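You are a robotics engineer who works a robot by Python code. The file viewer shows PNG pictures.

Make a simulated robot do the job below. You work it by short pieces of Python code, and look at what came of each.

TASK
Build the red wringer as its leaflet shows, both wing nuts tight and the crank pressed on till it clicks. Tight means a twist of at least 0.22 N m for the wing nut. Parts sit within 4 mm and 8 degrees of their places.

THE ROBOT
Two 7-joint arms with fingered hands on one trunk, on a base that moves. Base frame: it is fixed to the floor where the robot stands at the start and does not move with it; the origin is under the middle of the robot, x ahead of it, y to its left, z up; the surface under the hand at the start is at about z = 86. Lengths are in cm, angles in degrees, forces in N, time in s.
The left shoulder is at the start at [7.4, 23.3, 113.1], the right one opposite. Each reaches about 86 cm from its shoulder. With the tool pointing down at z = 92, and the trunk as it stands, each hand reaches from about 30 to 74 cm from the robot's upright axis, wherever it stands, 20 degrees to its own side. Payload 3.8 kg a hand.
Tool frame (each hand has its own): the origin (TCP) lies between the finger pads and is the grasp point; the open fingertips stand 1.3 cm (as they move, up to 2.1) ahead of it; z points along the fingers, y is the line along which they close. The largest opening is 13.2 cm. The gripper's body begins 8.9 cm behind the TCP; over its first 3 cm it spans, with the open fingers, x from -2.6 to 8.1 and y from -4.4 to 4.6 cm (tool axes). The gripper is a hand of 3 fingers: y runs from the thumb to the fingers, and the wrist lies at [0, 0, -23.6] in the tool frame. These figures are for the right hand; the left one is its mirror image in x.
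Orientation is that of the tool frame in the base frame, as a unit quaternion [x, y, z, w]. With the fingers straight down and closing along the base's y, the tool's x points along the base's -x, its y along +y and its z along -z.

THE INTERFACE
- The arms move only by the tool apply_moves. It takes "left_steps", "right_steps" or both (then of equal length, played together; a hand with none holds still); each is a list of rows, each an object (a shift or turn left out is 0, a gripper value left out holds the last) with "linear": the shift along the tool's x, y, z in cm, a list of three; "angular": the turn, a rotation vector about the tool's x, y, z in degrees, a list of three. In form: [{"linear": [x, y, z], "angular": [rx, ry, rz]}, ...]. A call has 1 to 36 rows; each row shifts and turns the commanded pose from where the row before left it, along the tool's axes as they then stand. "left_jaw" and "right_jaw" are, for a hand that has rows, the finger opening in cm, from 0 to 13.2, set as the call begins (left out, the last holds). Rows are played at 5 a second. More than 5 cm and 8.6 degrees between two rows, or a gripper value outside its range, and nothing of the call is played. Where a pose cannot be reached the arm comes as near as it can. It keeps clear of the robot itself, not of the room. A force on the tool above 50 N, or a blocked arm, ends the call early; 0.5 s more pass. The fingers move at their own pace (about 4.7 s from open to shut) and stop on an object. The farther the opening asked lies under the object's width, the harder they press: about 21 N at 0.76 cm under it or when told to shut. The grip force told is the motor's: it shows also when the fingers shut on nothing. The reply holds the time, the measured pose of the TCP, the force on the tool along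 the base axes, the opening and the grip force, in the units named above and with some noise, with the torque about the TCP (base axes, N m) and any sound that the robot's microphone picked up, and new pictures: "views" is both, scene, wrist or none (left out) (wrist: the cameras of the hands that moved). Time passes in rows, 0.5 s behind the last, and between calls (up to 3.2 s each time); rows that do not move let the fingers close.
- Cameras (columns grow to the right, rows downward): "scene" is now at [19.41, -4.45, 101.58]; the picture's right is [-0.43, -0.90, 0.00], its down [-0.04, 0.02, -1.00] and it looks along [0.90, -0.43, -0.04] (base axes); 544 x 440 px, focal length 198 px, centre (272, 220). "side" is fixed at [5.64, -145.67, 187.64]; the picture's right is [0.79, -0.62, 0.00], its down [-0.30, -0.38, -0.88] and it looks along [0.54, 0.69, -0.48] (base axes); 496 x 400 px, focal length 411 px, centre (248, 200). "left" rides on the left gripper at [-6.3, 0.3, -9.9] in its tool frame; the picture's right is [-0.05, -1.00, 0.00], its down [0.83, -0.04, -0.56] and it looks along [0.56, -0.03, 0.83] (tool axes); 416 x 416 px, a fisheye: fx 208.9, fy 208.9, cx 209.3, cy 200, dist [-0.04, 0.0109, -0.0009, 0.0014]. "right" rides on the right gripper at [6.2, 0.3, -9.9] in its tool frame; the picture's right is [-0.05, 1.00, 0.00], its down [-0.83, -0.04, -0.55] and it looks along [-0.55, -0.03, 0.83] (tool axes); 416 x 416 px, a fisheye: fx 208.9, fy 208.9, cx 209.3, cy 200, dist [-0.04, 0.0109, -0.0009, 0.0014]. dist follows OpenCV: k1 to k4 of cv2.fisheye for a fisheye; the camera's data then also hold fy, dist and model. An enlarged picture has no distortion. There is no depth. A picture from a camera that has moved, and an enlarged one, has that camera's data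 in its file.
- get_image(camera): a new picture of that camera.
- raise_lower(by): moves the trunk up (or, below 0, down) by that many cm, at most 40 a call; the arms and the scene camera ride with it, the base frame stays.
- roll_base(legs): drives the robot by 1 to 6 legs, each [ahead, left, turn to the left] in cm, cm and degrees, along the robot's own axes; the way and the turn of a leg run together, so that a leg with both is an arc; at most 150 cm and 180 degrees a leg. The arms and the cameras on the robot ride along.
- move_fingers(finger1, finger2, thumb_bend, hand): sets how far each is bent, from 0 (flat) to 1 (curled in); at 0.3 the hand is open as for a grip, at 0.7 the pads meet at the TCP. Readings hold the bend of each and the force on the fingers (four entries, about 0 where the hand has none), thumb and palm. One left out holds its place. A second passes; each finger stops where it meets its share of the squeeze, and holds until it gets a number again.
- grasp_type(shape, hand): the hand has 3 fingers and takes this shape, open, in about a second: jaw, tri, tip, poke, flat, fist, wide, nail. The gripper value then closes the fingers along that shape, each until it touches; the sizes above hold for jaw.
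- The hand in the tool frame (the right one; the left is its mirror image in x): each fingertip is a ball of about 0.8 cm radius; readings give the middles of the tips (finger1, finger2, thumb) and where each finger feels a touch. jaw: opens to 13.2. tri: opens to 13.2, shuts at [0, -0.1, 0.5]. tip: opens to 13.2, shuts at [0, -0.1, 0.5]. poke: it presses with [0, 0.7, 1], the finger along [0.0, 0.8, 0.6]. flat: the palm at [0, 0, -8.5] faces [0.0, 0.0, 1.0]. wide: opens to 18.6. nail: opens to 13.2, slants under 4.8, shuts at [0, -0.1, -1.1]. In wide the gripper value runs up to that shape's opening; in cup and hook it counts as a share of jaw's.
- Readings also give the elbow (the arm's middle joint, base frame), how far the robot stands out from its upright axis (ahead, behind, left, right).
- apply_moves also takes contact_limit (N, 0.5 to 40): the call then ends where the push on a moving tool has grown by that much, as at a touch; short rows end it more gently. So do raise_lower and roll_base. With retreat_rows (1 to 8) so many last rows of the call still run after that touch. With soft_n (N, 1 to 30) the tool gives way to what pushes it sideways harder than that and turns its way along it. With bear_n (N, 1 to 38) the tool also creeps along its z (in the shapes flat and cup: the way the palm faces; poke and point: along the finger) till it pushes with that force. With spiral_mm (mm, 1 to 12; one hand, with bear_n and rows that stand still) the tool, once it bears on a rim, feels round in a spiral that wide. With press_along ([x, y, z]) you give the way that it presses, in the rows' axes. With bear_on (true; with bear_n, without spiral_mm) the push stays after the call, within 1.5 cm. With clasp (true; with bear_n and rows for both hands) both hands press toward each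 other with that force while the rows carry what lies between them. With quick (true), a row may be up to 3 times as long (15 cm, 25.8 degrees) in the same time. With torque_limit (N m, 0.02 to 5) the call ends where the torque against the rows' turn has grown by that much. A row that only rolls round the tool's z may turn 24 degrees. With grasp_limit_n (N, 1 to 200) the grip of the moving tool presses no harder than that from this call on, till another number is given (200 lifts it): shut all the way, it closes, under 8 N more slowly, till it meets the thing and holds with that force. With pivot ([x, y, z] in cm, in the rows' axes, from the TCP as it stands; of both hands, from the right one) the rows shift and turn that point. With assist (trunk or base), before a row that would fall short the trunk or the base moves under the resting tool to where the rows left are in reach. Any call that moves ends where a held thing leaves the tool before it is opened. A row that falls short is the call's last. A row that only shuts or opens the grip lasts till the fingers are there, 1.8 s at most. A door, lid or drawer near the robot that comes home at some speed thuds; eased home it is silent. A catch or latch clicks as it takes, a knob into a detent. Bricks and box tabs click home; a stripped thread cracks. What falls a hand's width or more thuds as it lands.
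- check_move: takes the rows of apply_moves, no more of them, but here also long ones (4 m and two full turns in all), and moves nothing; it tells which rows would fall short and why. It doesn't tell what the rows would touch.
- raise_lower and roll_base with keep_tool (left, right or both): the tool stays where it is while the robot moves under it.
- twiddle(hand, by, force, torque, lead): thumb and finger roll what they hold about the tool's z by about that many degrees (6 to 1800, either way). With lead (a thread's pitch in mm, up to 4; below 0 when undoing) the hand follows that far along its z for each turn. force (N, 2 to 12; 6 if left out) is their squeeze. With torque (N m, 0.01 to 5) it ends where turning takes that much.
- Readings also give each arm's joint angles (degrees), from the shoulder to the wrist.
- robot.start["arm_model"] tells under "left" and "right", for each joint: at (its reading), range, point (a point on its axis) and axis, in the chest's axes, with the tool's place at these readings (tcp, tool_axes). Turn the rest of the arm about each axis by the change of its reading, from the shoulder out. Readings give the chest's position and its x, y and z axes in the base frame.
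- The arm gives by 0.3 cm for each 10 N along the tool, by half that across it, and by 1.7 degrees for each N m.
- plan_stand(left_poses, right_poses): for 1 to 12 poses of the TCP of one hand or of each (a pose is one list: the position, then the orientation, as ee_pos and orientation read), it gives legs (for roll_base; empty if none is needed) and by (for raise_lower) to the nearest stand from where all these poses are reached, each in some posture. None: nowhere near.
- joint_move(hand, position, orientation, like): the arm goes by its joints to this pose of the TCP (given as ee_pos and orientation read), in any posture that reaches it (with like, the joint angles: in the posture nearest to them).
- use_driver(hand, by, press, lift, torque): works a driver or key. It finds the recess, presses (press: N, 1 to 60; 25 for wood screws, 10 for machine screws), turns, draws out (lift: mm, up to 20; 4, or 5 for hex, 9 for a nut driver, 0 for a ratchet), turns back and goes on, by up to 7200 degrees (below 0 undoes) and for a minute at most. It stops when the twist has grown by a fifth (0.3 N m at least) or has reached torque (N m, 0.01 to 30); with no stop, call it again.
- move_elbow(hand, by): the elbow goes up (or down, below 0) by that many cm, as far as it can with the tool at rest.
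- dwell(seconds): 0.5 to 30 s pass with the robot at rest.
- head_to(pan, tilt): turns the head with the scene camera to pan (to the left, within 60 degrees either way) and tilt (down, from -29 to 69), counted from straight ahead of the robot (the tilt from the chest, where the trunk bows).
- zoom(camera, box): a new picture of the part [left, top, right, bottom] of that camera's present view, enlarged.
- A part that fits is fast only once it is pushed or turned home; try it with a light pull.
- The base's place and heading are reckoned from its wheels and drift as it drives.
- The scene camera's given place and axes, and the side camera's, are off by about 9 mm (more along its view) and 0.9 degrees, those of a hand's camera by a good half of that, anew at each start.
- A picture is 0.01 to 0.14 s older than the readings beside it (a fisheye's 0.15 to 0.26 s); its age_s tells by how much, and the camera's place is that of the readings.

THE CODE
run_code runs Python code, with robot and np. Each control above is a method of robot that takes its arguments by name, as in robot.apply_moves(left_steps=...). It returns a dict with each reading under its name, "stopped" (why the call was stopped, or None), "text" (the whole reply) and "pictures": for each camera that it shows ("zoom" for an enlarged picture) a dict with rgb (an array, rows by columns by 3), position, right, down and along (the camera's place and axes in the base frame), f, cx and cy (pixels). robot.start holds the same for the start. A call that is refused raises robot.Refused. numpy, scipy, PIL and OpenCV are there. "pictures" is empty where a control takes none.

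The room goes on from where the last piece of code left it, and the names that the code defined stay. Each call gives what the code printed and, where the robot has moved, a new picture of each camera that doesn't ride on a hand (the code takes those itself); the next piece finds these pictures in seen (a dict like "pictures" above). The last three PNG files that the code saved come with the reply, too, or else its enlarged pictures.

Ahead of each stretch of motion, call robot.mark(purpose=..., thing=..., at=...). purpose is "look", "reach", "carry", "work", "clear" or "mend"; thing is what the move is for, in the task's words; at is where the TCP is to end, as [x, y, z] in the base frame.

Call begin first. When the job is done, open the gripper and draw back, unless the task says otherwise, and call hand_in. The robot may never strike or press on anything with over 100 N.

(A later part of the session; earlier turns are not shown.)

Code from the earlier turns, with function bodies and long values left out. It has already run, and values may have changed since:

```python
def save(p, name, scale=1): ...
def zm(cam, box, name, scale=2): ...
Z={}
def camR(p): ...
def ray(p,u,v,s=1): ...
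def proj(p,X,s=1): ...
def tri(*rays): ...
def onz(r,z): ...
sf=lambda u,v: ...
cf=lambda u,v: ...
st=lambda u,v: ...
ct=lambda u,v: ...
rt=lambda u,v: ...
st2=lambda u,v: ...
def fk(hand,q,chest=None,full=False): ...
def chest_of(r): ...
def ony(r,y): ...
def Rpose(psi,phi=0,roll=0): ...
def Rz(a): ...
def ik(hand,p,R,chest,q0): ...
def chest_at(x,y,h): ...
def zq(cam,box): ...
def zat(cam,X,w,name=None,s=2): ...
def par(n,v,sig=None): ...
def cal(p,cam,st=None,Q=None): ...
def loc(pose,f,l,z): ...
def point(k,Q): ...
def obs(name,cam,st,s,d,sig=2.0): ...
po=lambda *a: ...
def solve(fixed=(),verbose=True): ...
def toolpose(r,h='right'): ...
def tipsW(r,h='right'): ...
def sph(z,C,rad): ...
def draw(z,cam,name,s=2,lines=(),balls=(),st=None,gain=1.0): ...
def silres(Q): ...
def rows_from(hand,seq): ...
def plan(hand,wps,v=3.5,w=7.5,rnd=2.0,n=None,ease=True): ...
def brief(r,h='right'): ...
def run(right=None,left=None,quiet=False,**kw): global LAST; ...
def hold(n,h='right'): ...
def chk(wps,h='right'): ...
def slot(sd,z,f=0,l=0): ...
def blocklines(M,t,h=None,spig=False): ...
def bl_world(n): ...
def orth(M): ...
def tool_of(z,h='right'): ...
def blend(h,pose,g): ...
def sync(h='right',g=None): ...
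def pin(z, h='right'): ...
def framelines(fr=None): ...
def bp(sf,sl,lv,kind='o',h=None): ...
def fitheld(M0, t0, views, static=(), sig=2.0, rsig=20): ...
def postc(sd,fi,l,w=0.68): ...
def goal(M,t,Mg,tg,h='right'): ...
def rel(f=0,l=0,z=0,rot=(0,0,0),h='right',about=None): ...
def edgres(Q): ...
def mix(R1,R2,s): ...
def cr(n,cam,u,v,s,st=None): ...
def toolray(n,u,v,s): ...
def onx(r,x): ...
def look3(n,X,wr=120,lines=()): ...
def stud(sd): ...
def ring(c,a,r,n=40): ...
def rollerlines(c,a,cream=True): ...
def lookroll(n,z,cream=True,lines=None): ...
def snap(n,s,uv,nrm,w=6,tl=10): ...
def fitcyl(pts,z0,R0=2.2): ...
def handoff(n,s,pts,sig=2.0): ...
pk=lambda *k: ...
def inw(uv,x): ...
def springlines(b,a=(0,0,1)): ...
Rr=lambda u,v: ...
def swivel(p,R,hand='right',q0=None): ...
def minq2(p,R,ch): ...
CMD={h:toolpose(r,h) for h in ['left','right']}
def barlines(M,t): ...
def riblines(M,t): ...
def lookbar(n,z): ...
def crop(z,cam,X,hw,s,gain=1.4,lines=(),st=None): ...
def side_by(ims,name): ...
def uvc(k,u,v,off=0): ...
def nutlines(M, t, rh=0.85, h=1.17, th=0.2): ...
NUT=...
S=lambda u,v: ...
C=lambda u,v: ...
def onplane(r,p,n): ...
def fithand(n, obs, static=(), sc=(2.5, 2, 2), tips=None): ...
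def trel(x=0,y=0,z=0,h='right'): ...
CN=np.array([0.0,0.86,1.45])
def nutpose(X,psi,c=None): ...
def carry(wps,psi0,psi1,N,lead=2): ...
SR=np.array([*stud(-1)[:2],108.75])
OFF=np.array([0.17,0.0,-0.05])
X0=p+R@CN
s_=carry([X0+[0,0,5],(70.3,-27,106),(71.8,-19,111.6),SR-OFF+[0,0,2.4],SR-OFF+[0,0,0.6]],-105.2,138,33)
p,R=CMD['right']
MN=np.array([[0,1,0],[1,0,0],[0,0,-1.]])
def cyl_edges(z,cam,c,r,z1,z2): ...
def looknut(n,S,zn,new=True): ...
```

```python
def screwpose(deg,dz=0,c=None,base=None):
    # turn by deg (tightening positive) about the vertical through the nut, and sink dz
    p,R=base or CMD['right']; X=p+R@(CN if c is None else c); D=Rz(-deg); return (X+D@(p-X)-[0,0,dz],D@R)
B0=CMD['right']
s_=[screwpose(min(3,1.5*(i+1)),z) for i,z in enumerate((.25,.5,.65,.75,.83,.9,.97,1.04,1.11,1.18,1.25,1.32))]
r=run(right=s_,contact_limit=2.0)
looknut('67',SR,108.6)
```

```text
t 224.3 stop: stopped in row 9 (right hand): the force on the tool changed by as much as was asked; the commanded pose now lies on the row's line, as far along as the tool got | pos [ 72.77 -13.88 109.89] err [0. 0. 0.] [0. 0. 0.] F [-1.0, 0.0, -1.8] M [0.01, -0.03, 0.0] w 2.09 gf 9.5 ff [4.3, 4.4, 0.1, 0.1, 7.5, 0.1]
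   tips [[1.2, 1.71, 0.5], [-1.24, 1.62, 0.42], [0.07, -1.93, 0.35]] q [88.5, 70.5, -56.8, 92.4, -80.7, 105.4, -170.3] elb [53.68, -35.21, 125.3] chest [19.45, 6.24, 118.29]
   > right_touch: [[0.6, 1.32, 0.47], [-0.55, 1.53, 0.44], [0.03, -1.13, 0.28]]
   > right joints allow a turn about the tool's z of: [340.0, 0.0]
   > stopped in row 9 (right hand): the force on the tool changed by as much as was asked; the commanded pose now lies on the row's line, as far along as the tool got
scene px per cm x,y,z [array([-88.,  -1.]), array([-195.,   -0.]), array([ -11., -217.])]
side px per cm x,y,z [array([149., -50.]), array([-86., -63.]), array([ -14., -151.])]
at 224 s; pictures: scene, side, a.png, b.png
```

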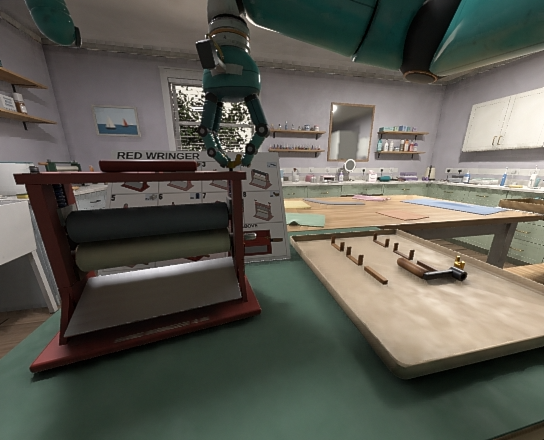

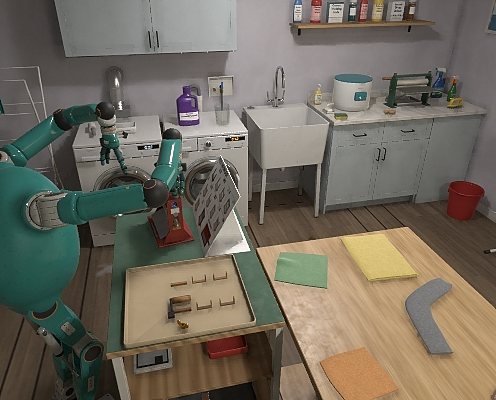

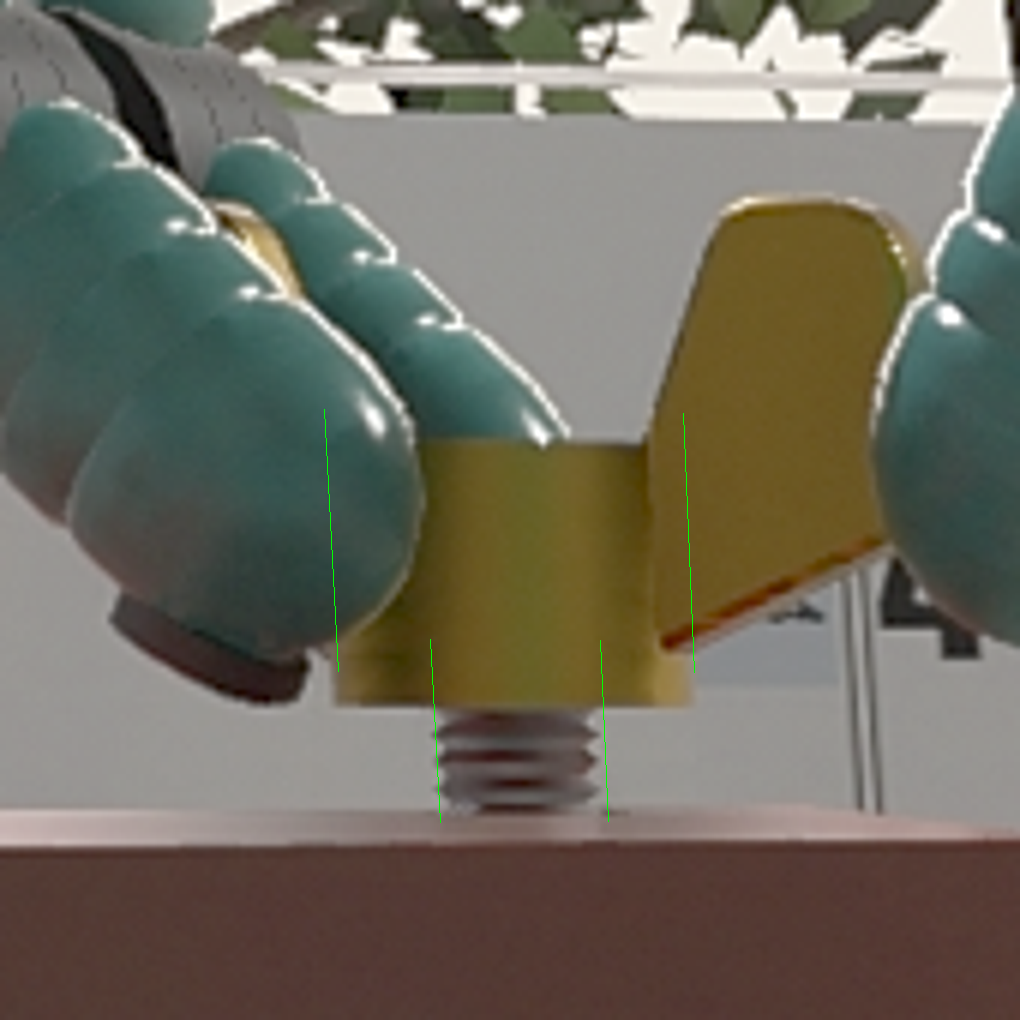

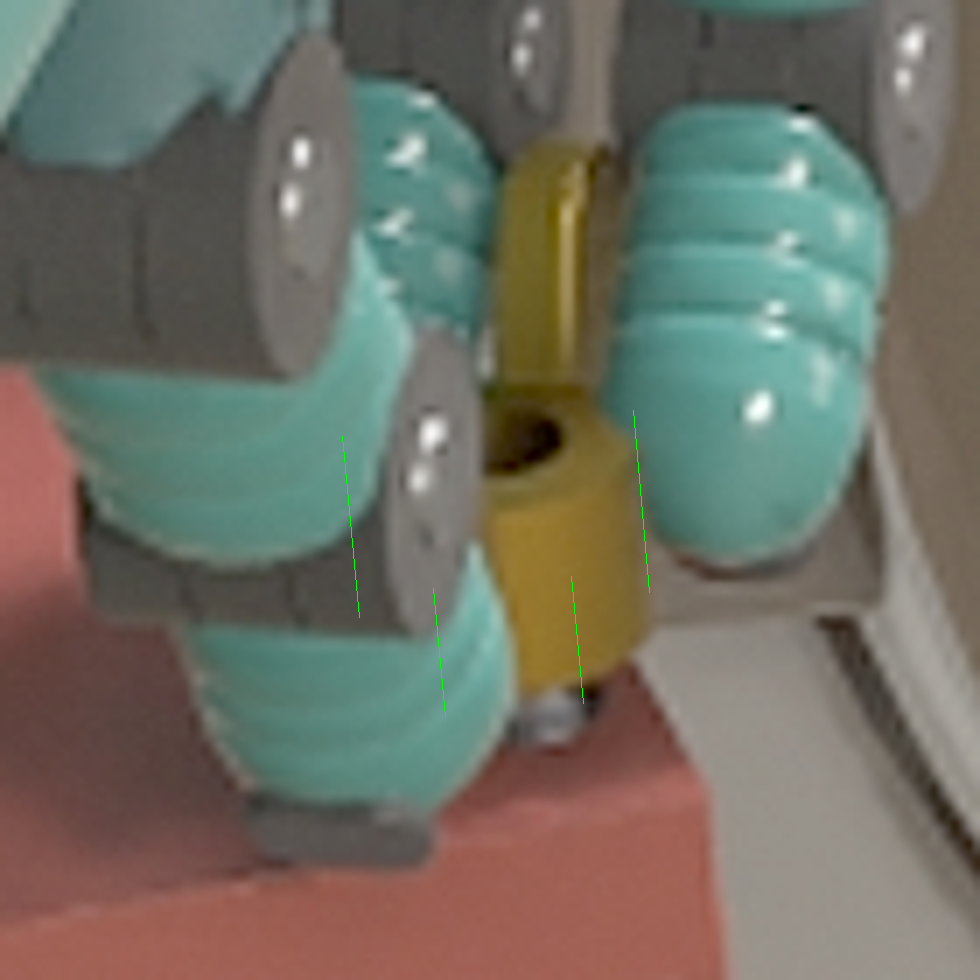

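```python
CMD['right']=(np.array([*s_[8][0][:2],109.87]),s_[8][1])
robot.mark(purpose='work',thing='wing nut',at=list(CMD['right'][0]))
def ramp(total,step):
    N=int(np.ceil(abs(total)/step+1.0)); w=np.ones(N); w[0]=.5; w[-1]=.5; return np.cumsum(w)/w.sum()*total
A=ramp(335,13)
s_=[screwpose(a,a/360*.125+min(.09,.045*(i+1))) for i,a in enumerate(A)]
r=run(right=s_+[s_[-1]]*2,quick=True,torque_limit=0.15)
looknut('68',SR,108.32)
```

```text
t 230.6 stop: None | pos [ 73.01 -14.14 109.72] err [-0.05 -0.07  0.06] [ 0.23 -0.17 -1.17] F [-0.3, 0.0, -2.4] M [-0.01, 0.0, 0.02] w 1.99 gf 10.8 ff [5.9, 4.8, 0.1, 0.1, 7.4, 0.0]
   tips [[1.21, 1.65, 0.47], [-1.24, 1.62, 0.42], [-0.01, -1.82, 0.38]] q [99.9, 73.8, -75.0, 92.1, -74.0, 96.5, 162.4] elb [52.43, -35.14, 129.18] chest [19.41, 6.23, 118.32]
   > left_mean force: [0.29, -0.21, 0.14]
   > right_mean force: [-0.23, 0.1, -1.17]
   > right_touch: [[0.62, 1.47, 0.45], [-0.59, 1.3, 0.38], [0.0, -1.22, 0.39]]
   > right joints allow a turn about the tool's z of: [10.0, -330.0]
scene px per cm x,y,z [array([-88.,  -1.]), array([-196.,   -0.]), array([ -11., -217.])]
side px per cm x,y,z [array([149., -50.]), array([-86., -63.]), array([ -14., -151.])]
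at 231 s; pictures: scene, side, a.png, b.png
```

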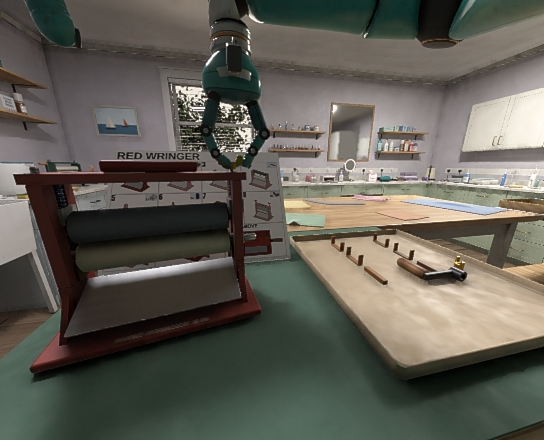

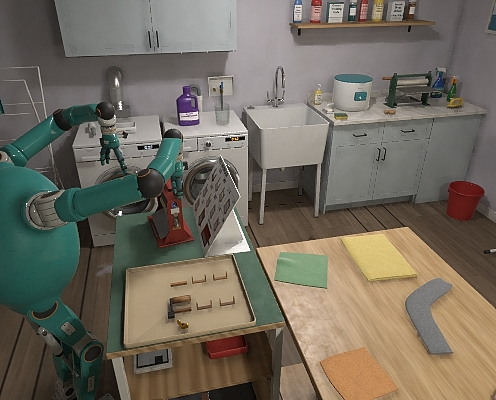

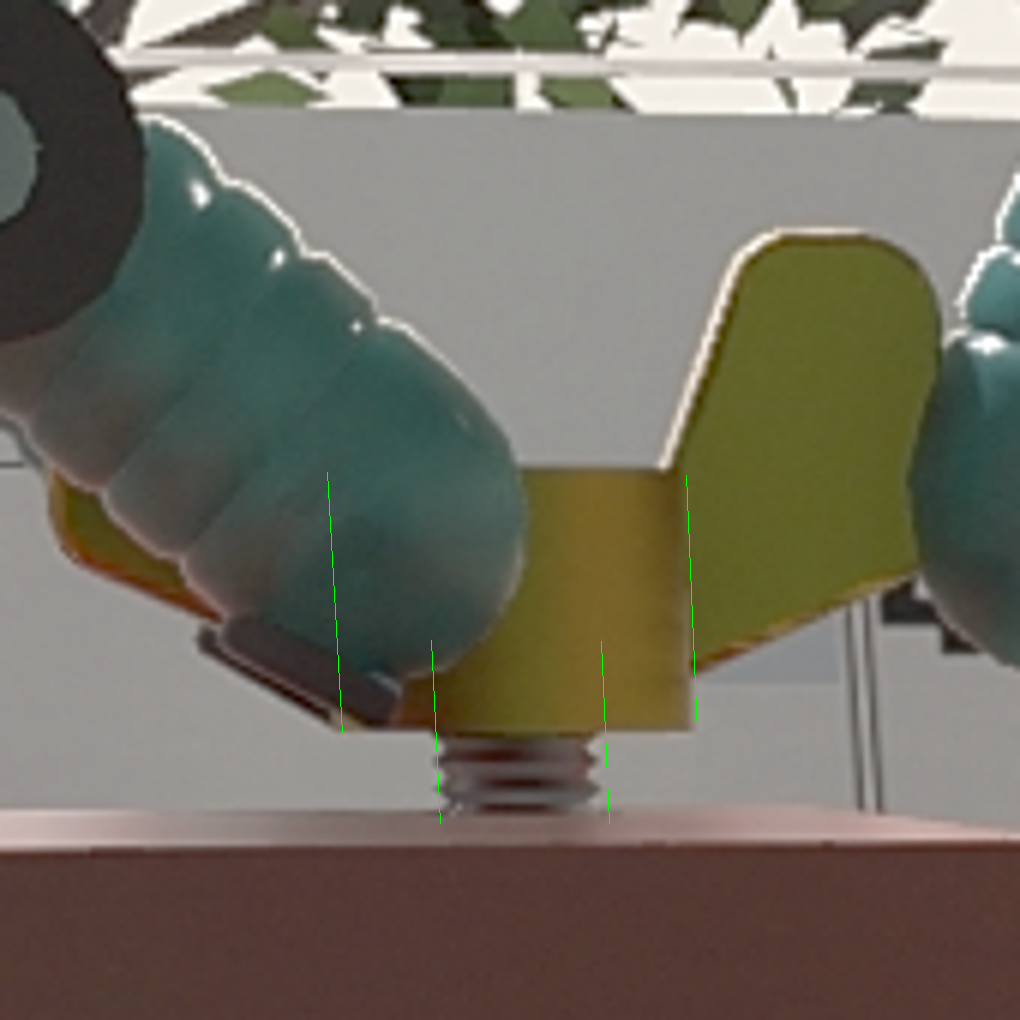

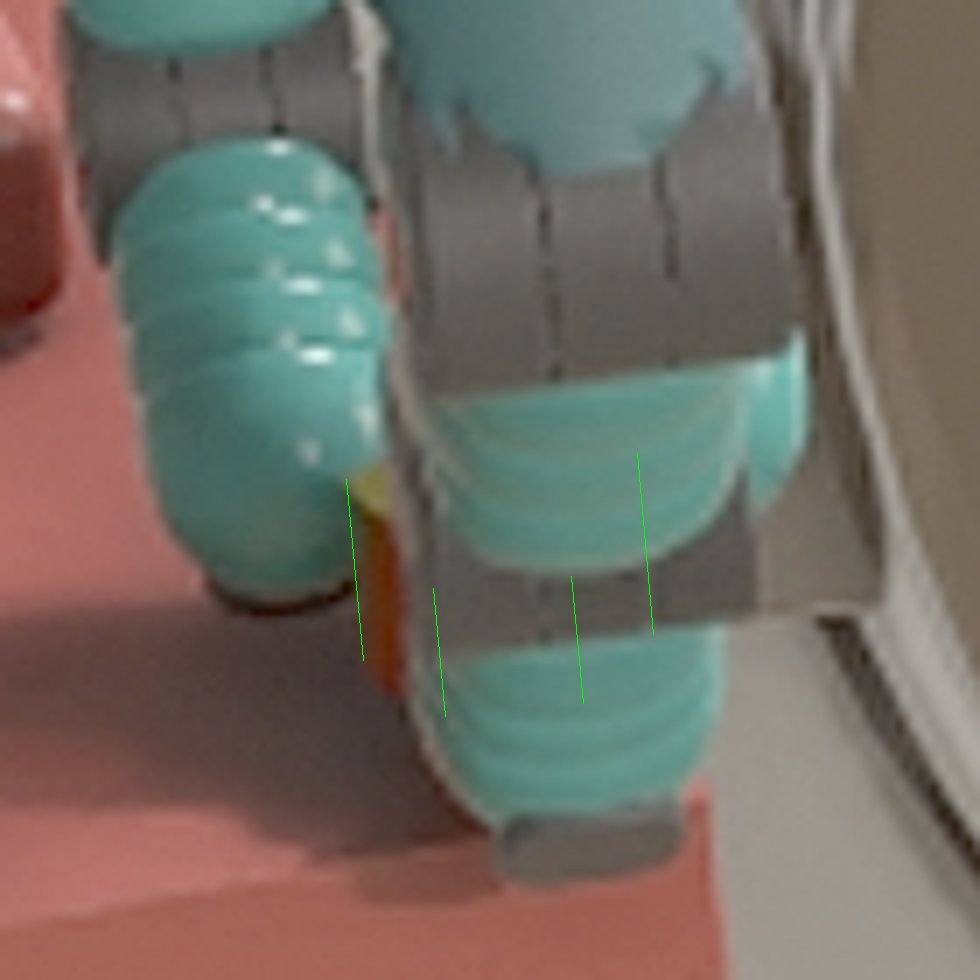

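```python
p,R=CMD['right']; NX=p+R@CN-[0,0,0.04]; PSI=-200.0
CA=np.array([0,0.2,1.5])
def windback(psi1,c0,c1,nopen=6,w=5.0):
    global PSI
    s_=[nutpose(NX,PSI,c0+(np.array([0,.2,c1[2]])-c0)*k) for k in np.clip((np.arange(nopen)-1)/(nopen-2),0,1)]
    A=ramp(psi1-PSI,23)
    s_+=[nutpose(NX,PSI+a,np.array([0,.2,c1[2]])) for a in A]
    r=run(right=s_,right_jaw=w,quick=True,quiet=True); PSI=psi1; return r
r=windback(70,CN,CA); brief(r)
if not r['stopped']:
    r=run(right=hold(1),right_jaw=0,grasp_limit_n=10)
looknut('69',SR,108.32); Z['r69']=pin(zat('right',SR+[0,0,1],170)); draw(Z['r69'],'right','c.png',2,gain=1.3)
```

```text
t 234.7 stop: None | pos [ 73.25 -13.14 109.81] err [0.07 0.06 0.14] [-0.03 -0.16 -0.78] F [0.1, -0.7, 0.4] M [0.06, 0.01, 0.01] w 5.09 gf 0.1 ff [0.0, 0.1, 0.1, 0.0, 0.0, 0.0]
   tips [[1.18, 3.29, 0.43], [-1.21, 3.28, 0.44], [0.0, -3.43, 0.37]] q [89.6, 69.4, -58.5, 91.2, -80.7, 104.6, -105.6] elb [53.73, -34.44, 125.62] chest [19.4, 6.23, 118.31]
   > right joints allow a turn about the tool's z of: [280.0, -60.0]
t 237.2 stop: None | pos [ 73.26 -13.16 109.79] err [0.08 0.04 0.12] [ 0.07 -0.09 -1.03] F [1.1, 0.1, -0.4] M [-0.04, -0.02, 0.02] w 0.88 gf 9.5 ff [4.7, 4.7, 0.0, 0.1, 8.4, 0.0]
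   tips [[1.26, 1.17, 0.44], [-1.14, 1.08, 0.52], [0.0, -1.26, 0.4]] q [89.6, 69.4, -58.5, 91.2, -80.7, 104.6, -105.4] elb [53.73, -34.44, 125.62] chest [19.42, 6.23, 118.31]
   > left_mean force: [-0.04, 0.02, 0.05]
   > right_mean force: [0.07, -0.2, 0.0]
   > right_touch: [[0.73, 0.75, 0.39], [-0.82, 0.54, 0.51], [0.0, -0.72, 0.37]]
   > right joints allow a turn about the tool's z of: [280.0, -60.0]
scene px per cm x,y,z [array([-88.,  -1.]), array([-196.,   -0.]), array([ -11., -217.])]
side px per cm x,y,z [array([149., -50.]), array([-86., -63.]), array([ -14., -151.])]
at 237 s; pictures: scene, side, a.png, b.png, c.png
```

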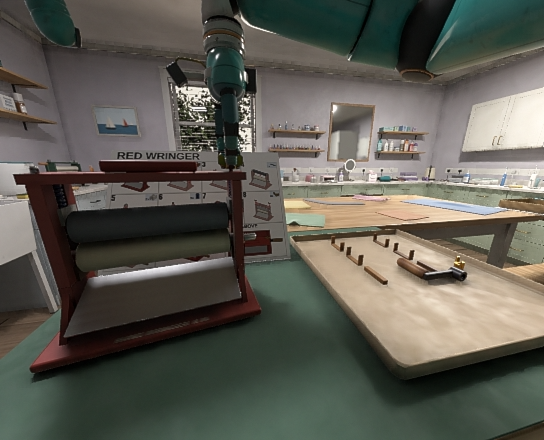

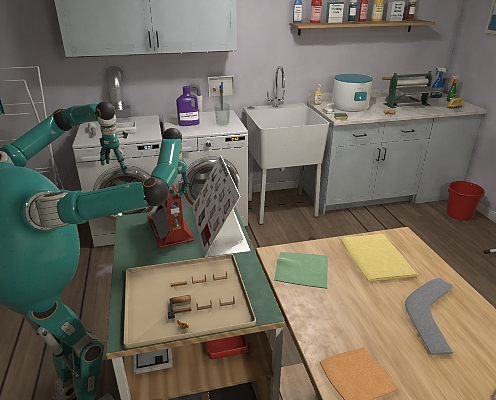

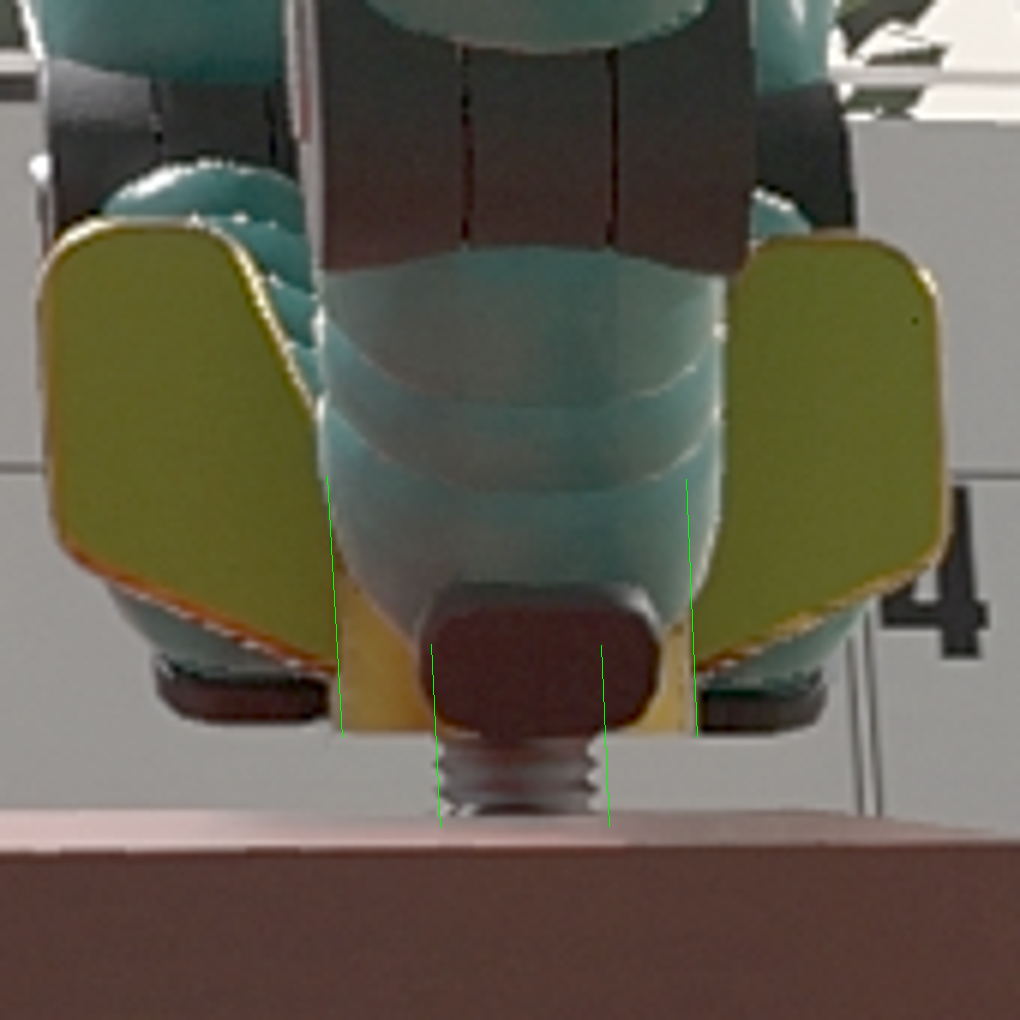

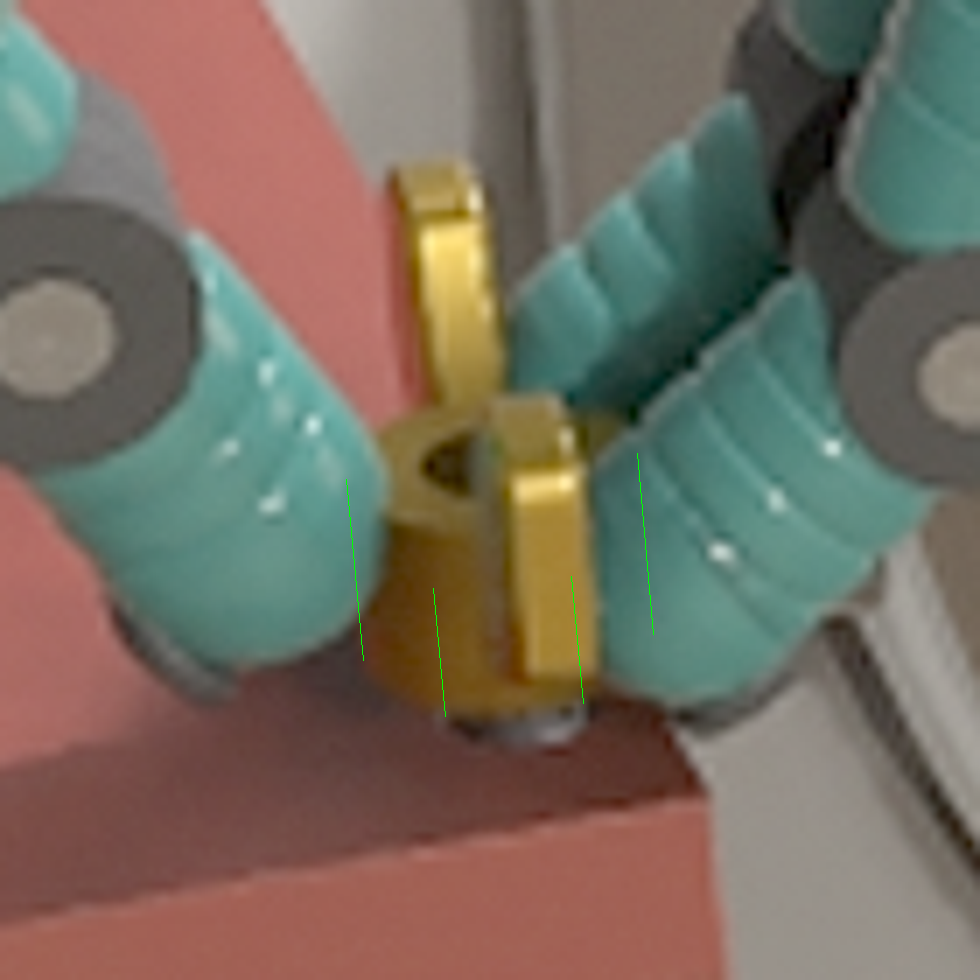

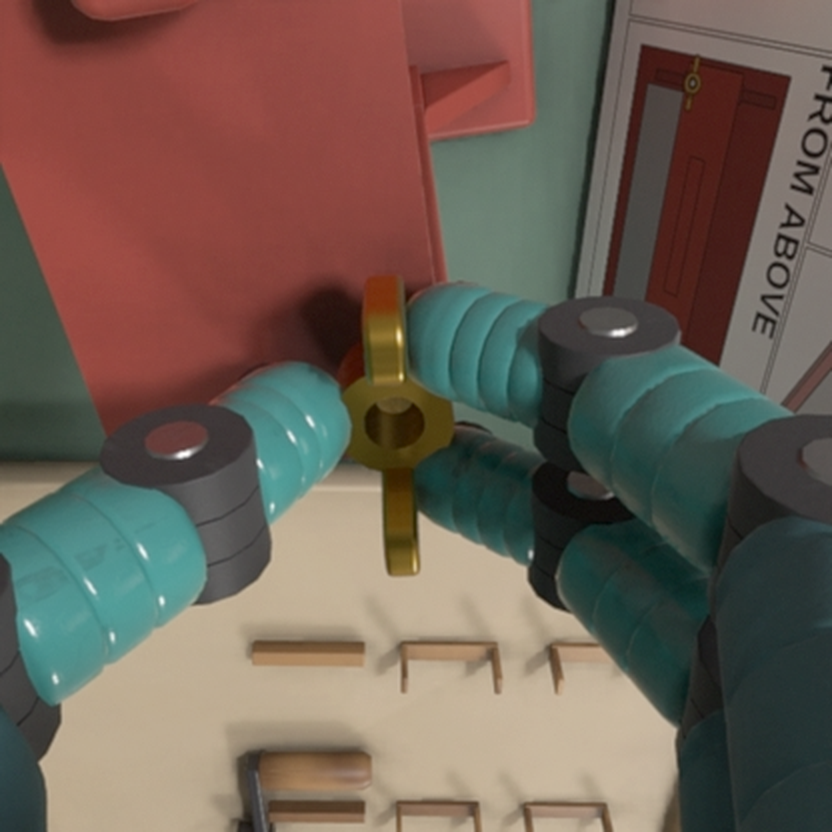

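```python
def turn(psi1,c,step=22,tl=0.15,close=False,**kw):
    global PSI,NX
    A=ramp(PSI-psi1,step); s_=(hold(1) if close else [])+[nutpose(NX-[0,0,a/360*.125],PSI-a,c) for a in A]
    if close: kw.update(right_jaw=0)
    r=run(right=s_,quick=step>8.5,torque_limit=tl,**kw)
    if r['stopped']:
        import re; k=int(re.search(r'row (\d+)',r['stopped']).group(1))-1-(1 if close else 0); k=max(0,min(k,len(A)-1))
        R=toolpose(r)[1]; m=np.degrees(np.arctan2(R[1,0],R[0,0])); a=A[k]+((PSI-A[k]-m+180)%360-180)
    else: a=A[-1]
    PSI-=a; NX=NX-[0,0,a/360*.125]; CMD['right']=nutpose(NX,PSI,c); print('turned',a,'psi',PSI); return r
r=turn(-206,CA)
if not r['stopped']:
    CA=np.array([0,.2,1.54]); r=windback(126,np.array([0,.2,1.5]),CA,nopen=7); brief(r)
if not r['stopped']:
    r=run(right=hold(1),right_jaw=0)
looknut('70',SR,108.22); Z['r70']=pin(zat('right',SR+[0,0,1],170)); draw(Z['r70'],'right','b.png',2,gain=1.3)
```

```text
t 240.5 stop: None | pos [ 73.32 -13.4  109.73] err [0.04 0.04 0.15] [-0.03 -0.11 -0.96] F [0.4, 2.0, 1.1] M [0.02, -0.05, 0.04] w 0.87 gf 7.2 ff [3.5, 5.1, 0.1, 0.0, 5.5, 0.0]
   tips [[1.2, 0.95, 0.41], [-1.14, 1.08, 0.52], [0.01, -1.46, 0.38]] q [101.7, 73.1, -76.9, 91.6, -73.4, 95.8, 168.2] elb [52.9, -34.71, 129.56] chest [19.56, 6.37, 118.2]
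   > right_touch: [[0.59, 0.7, 0.47], [-1.01, 0.57, 0.55], [-0.11, -0.74, 0.4]]
   > right joints allow a turn about the tool's z of: [0.0, -340.0]
turned 276.0 psi -206.0
t 246.6 stop: None | pos [ 73.2  -13.31 109.67] err [-0.    0.07  0.05] [-0.05 -0.1  -0.62] F [0.5, 0.4, -0.1] M [0.0, -0.04, 0.02] w 4.96 gf 0.1 ff [0.2, 0.1, 0.0, 0.1, 0.0, 0.0]
   tips [[1.14, 3.34, 0.49], [-1.19, 3.32, 0.58], [0.02, -3.37, 0.35]] q [88.5, 69.2, -56.8, 91.3, -81.3, 105.4, -161.8] elb [53.68, -34.64, 125.08] chest [19.37, 6.38, 118.32]
   > right joints allow a turn about the tool's z of: [330.0, -10.0]
t 249.1 stop: None | pos [ 73.04 -13.27 109.76] err [-0.16  0.11  0.14] [-0.15 -0.05 -0.67] F [-1.7, -0.7, -0.1] M [-0.02, 0.0, 0.05] w 1.1 gf 10.1 ff [2.5, 2.1, 0.0, 0.0, 7.2, 0.0]
   tips [[1.21, 0.99, 0.42], [-1.23, 2.0, 0.48], [0.02, -1.21, 0.37]] q [88.5, 69.2, -56.8, 91.4, -81.3, 105.4, -161.6] elb [53.68, -34.64, 125.08] chest [19.35, 6.37, 118.32]
   > left_mean force: [-0.16, -0.13, 0.09]
   > right_mean force: [-0.46, 0.02, 0.09]
   > right_touch: [[0.64, 0.53, 0.45], [-1.48, 1.53, 0.49], [0.01, -0.53, 0.45]]
   > right joints allow a turn about the tool's z of: [330.0, -10.0]
scene px per cm x,y,z [array([-88.,  -1.]), array([-196.,   -0.]), array([ -11., -217.])]
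side px per cm x,y,z [array([149., -50.]), array([-86., -63.]), array([ -14., -151.])]
at 249 s; pictures: scene, side, a.png, b.png
```

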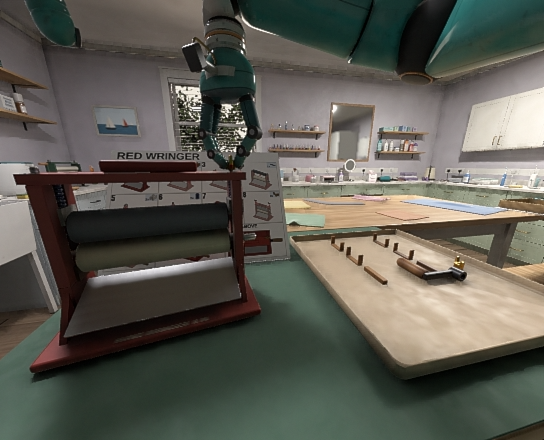

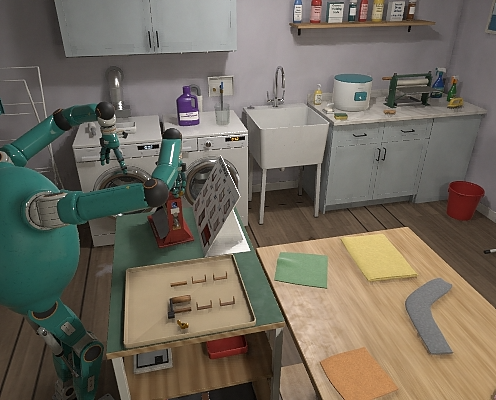

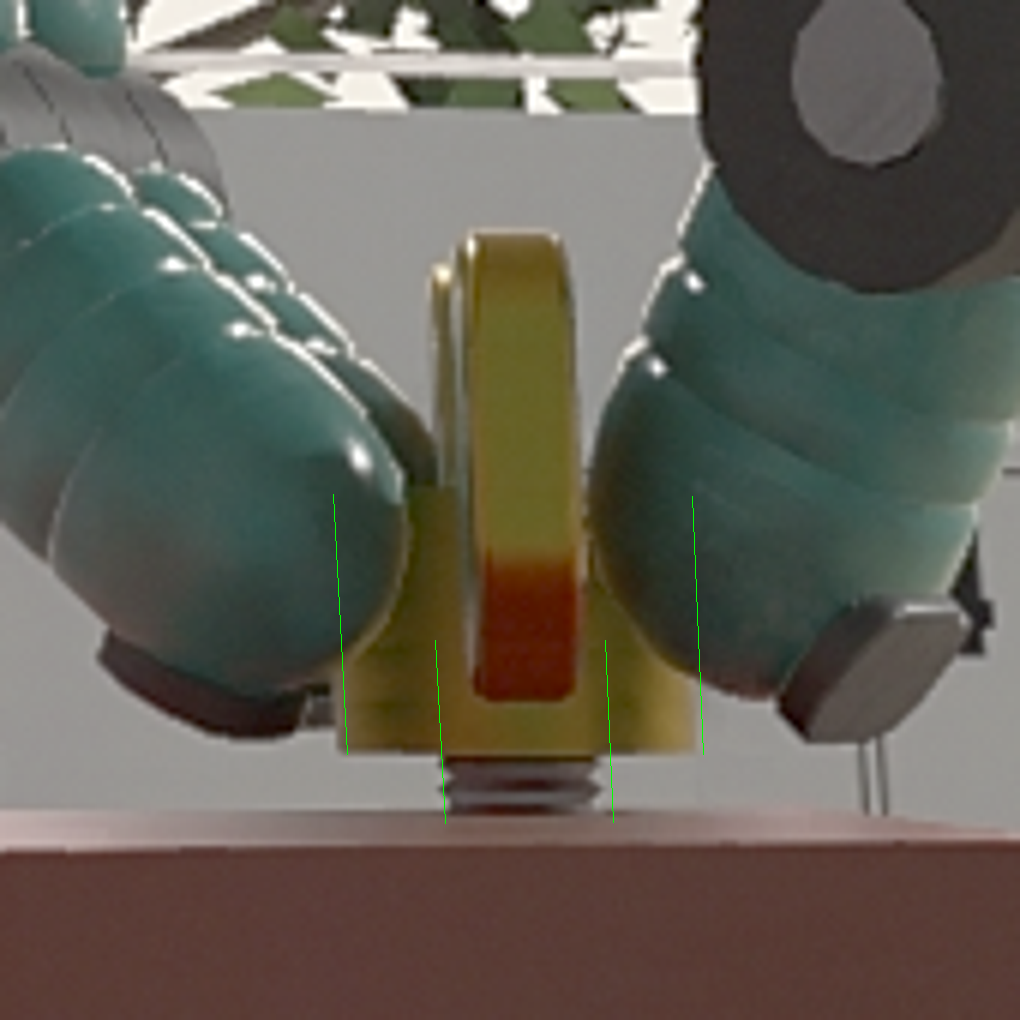

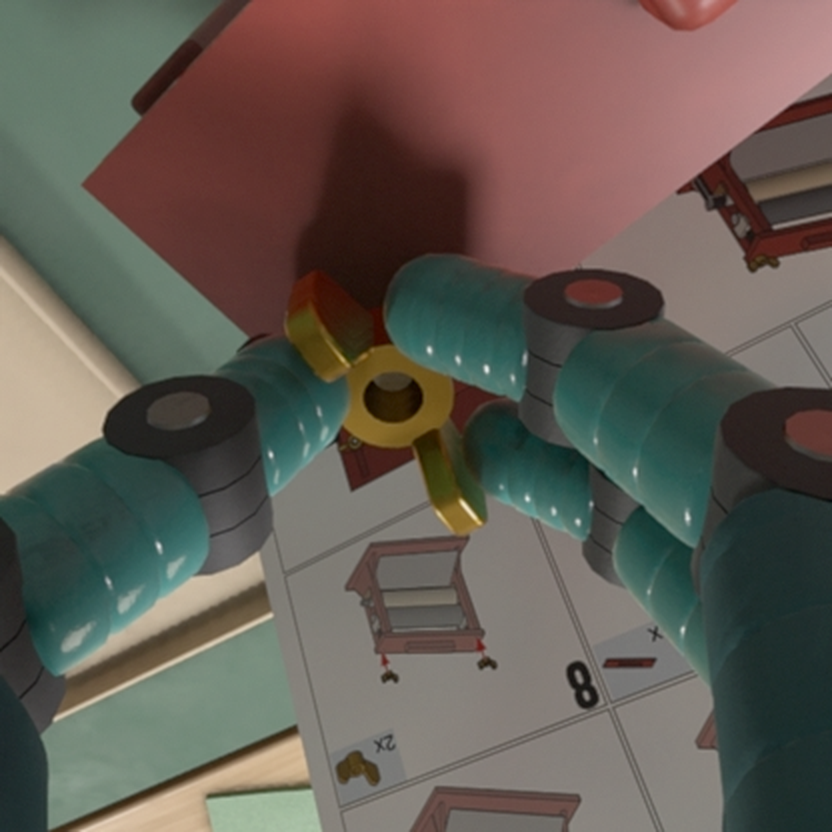

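```python
r=turn(-206,CA)
looknut('71',SR,108.1); Z['r71']=pin(zat('right',SR+[0,0,1],170))
p,R=CMD['right']; draw(Z['r71'],'right','b.png',2,gain=1.3,lines=nutlines(Rz(-175),p+R@[-.15,.2,1.5]))
```

```text
t 252.9 stop: None | pos [ 73.16 -13.48 109.53] err [-0.12 -0.04  0.03] [-0.15  0.39 -1.18] F [-3.3, -2.4, 0.6] M [-0.02, -0.03, 0.08] w 1.13 gf 9.8 ff [4.2, 2.7, 0.0, 0.1, 9.5, 0.1]
   tips [[1.16, 0.9, 0.49], [-1.15, 1.94, 0.41], [0.02, -1.21, 0.37]] q [100.9, 72.8, -76.1, 91.5, -73.7, 96.4, 168.5] elb [52.58, -34.8, 129.39] chest [19.4, 6.38, 118.28]
   > right_touch: [[0.71, 0.54, 0.5], [-1.49, 1.25, 0.39], [0.08, -0.47, 0.4]]
   > right joints allow a turn about the tool's z of: [0.0, -340.0]
turned 332.0 psi -206.0
scene px per cm x,y,z [array([-88.,  -0.]), array([-195.,   -0.]), array([ -11., -217.])]
side px per cm x,y,z [array([149., -50.]), array([-86., -63.]), array([ -14., -151.])]
at 253 s; pictures: scene, side, a.png, b.png
```

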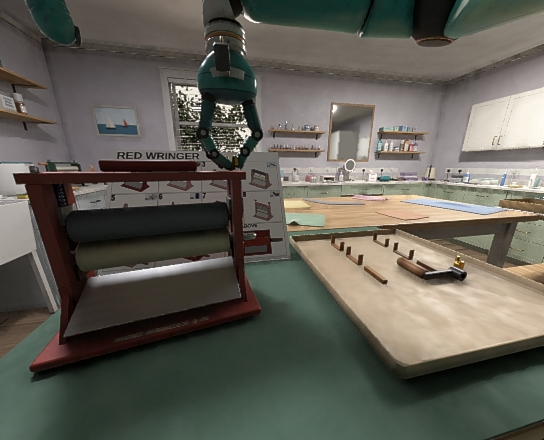

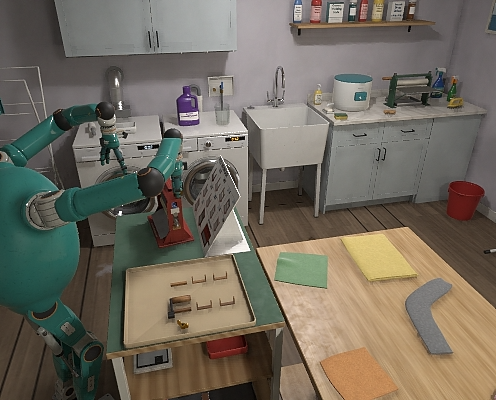

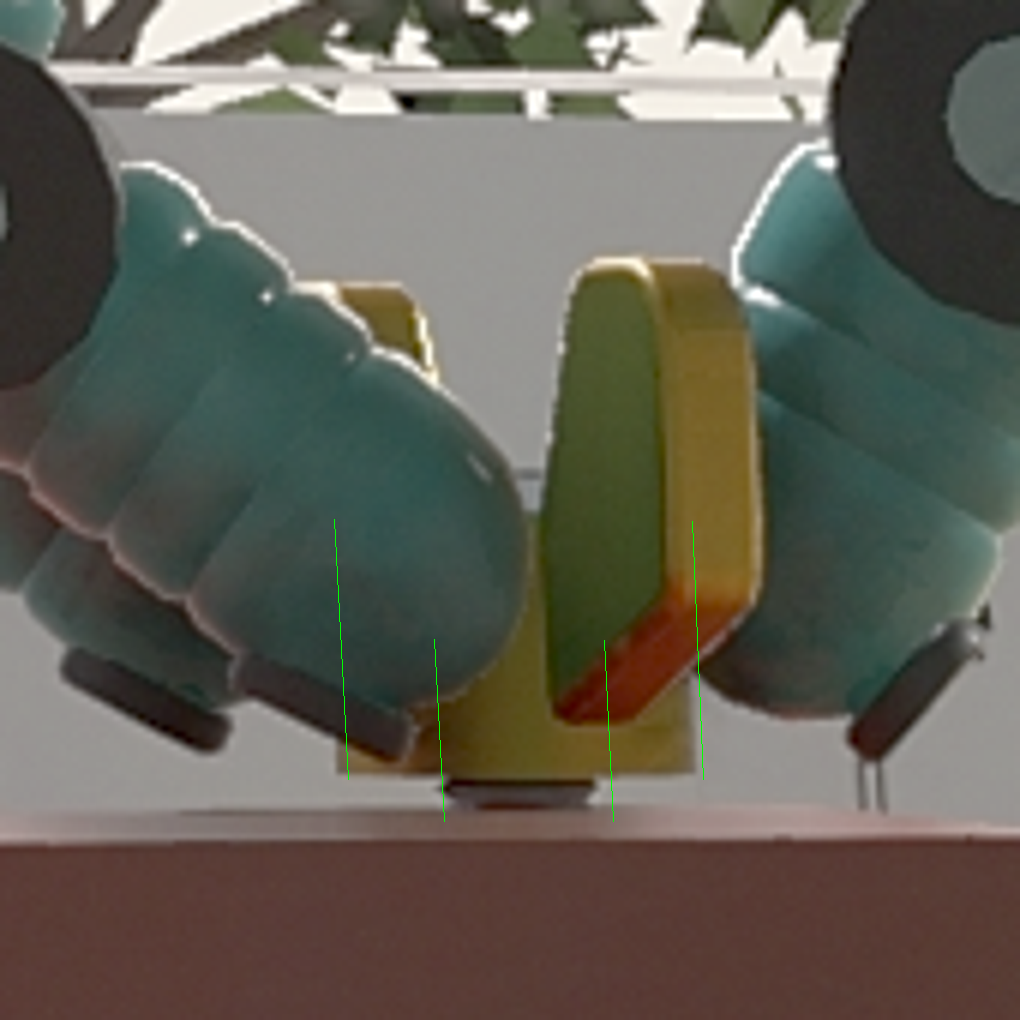

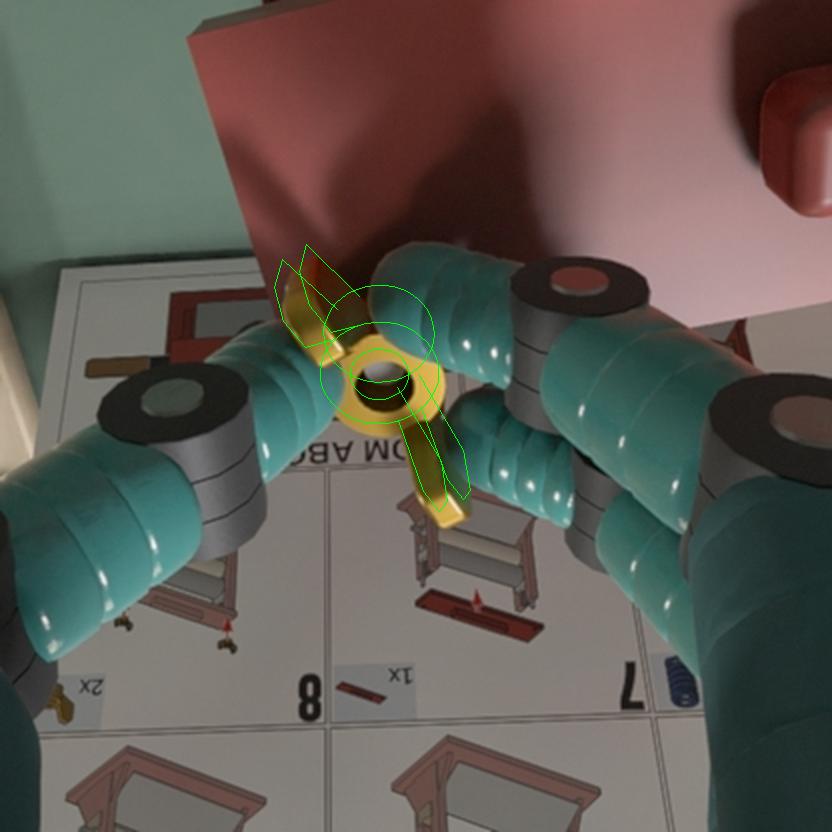

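```python
CL=np.array([0,.86,1.55])
def grip_along(c0,c1,**kw):
    return run(right=[nutpose(NX,PSI,c0+(c1-c0)*k) for k in (.3,.65,1,1,1)],right_jaw=0,**kw)
r=windback(91.5,CA,CL,nopen=6)
if not r['stopped']: r=grip_along(np.array([0,.2,1.55]),CL)
if not r['stopped'] and r['right_grip_width']>1.7: r=turn(-206,CL,step=18)
looknut('72',SR,108.0); Z['r72']=pin(zat('right',SR+[0,0,1],170)); draw(Z['r72'],'right','b.png',2,gain=1.3)
```

```text
t 259.9 stop: None | pos [ 72.42 -13.19 109.63] err [-0.08  0.1   0.12] [-0.08 -0.24 -0.85] F [0.0, -0.1, 0.7] M [0.0, 0.0, 0.0] w 2.12 gf 3.7 ff [0.7, 0.5, 0.0, 0.0, 0.4, 0.0]
   tips [[1.22, 1.84, 0.58], [-1.17, 2.08, 0.59], [0.02, -2.05, 0.42]] q [89.4, 70.5, -58.1, 93.6, -80.1, 104.2, -125.7] elb [53.55, -34.85, 125.34] chest [19.37, 6.31, 118.18]
   > left_mean force: [0.03, 0.31, 0.06]
   > right_mean force: [-0.16, -0.01, 0.36]
   > right_touch: [[0.5, 1.58, 0.56], [-0.67, 1.48, 0.6], [0.02, -1.22, 0.55]]
   > right joints allow a turn about the tool's z of: [300.0, -40.0]
t 264.0 stop: None | pos [ 72.81 -14.14 109.38] err [-0.18 -0.1  -0.03] [ 0.06 -0.25 -1.18] F [-0.3, -2.3, 1.5] M [-0.01, 0.0, 0.05] w 1.97 gf 10.4 ff [4.9, 4.5, 0.1, 0.0, 8.4, 0.0]
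   tips [[1.2, 1.71, 0.5], [-1.2, 1.73, 0.55], [-0.02, -1.79, 0.41]] q [100.9, 74.4, -76.5, 93.0, -73.7, 95.5, 168.5] elb [51.96, -35.33, 129.49] chest [19.35, 6.26, 118.18]
   > right_touch: [[0.61, 1.47, 0.53], [-0.62, 1.56, 0.48], [0.0, -1.19, 0.44]]
   > right joints allow a turn about the tool's z of: [0.0, -340.0]
turned 297.5 psi -206.0
scene px per cm x,y,z [array([-88.,  -0.]), array([-196.,   -1.]), array([ -11., -218.])]
side px per cm x,y,z [array([149., -50.]), array([-86., -63.]), array([ -14., -151.])]
at 264 s; pictures: scene, side, a.png, b.png
```

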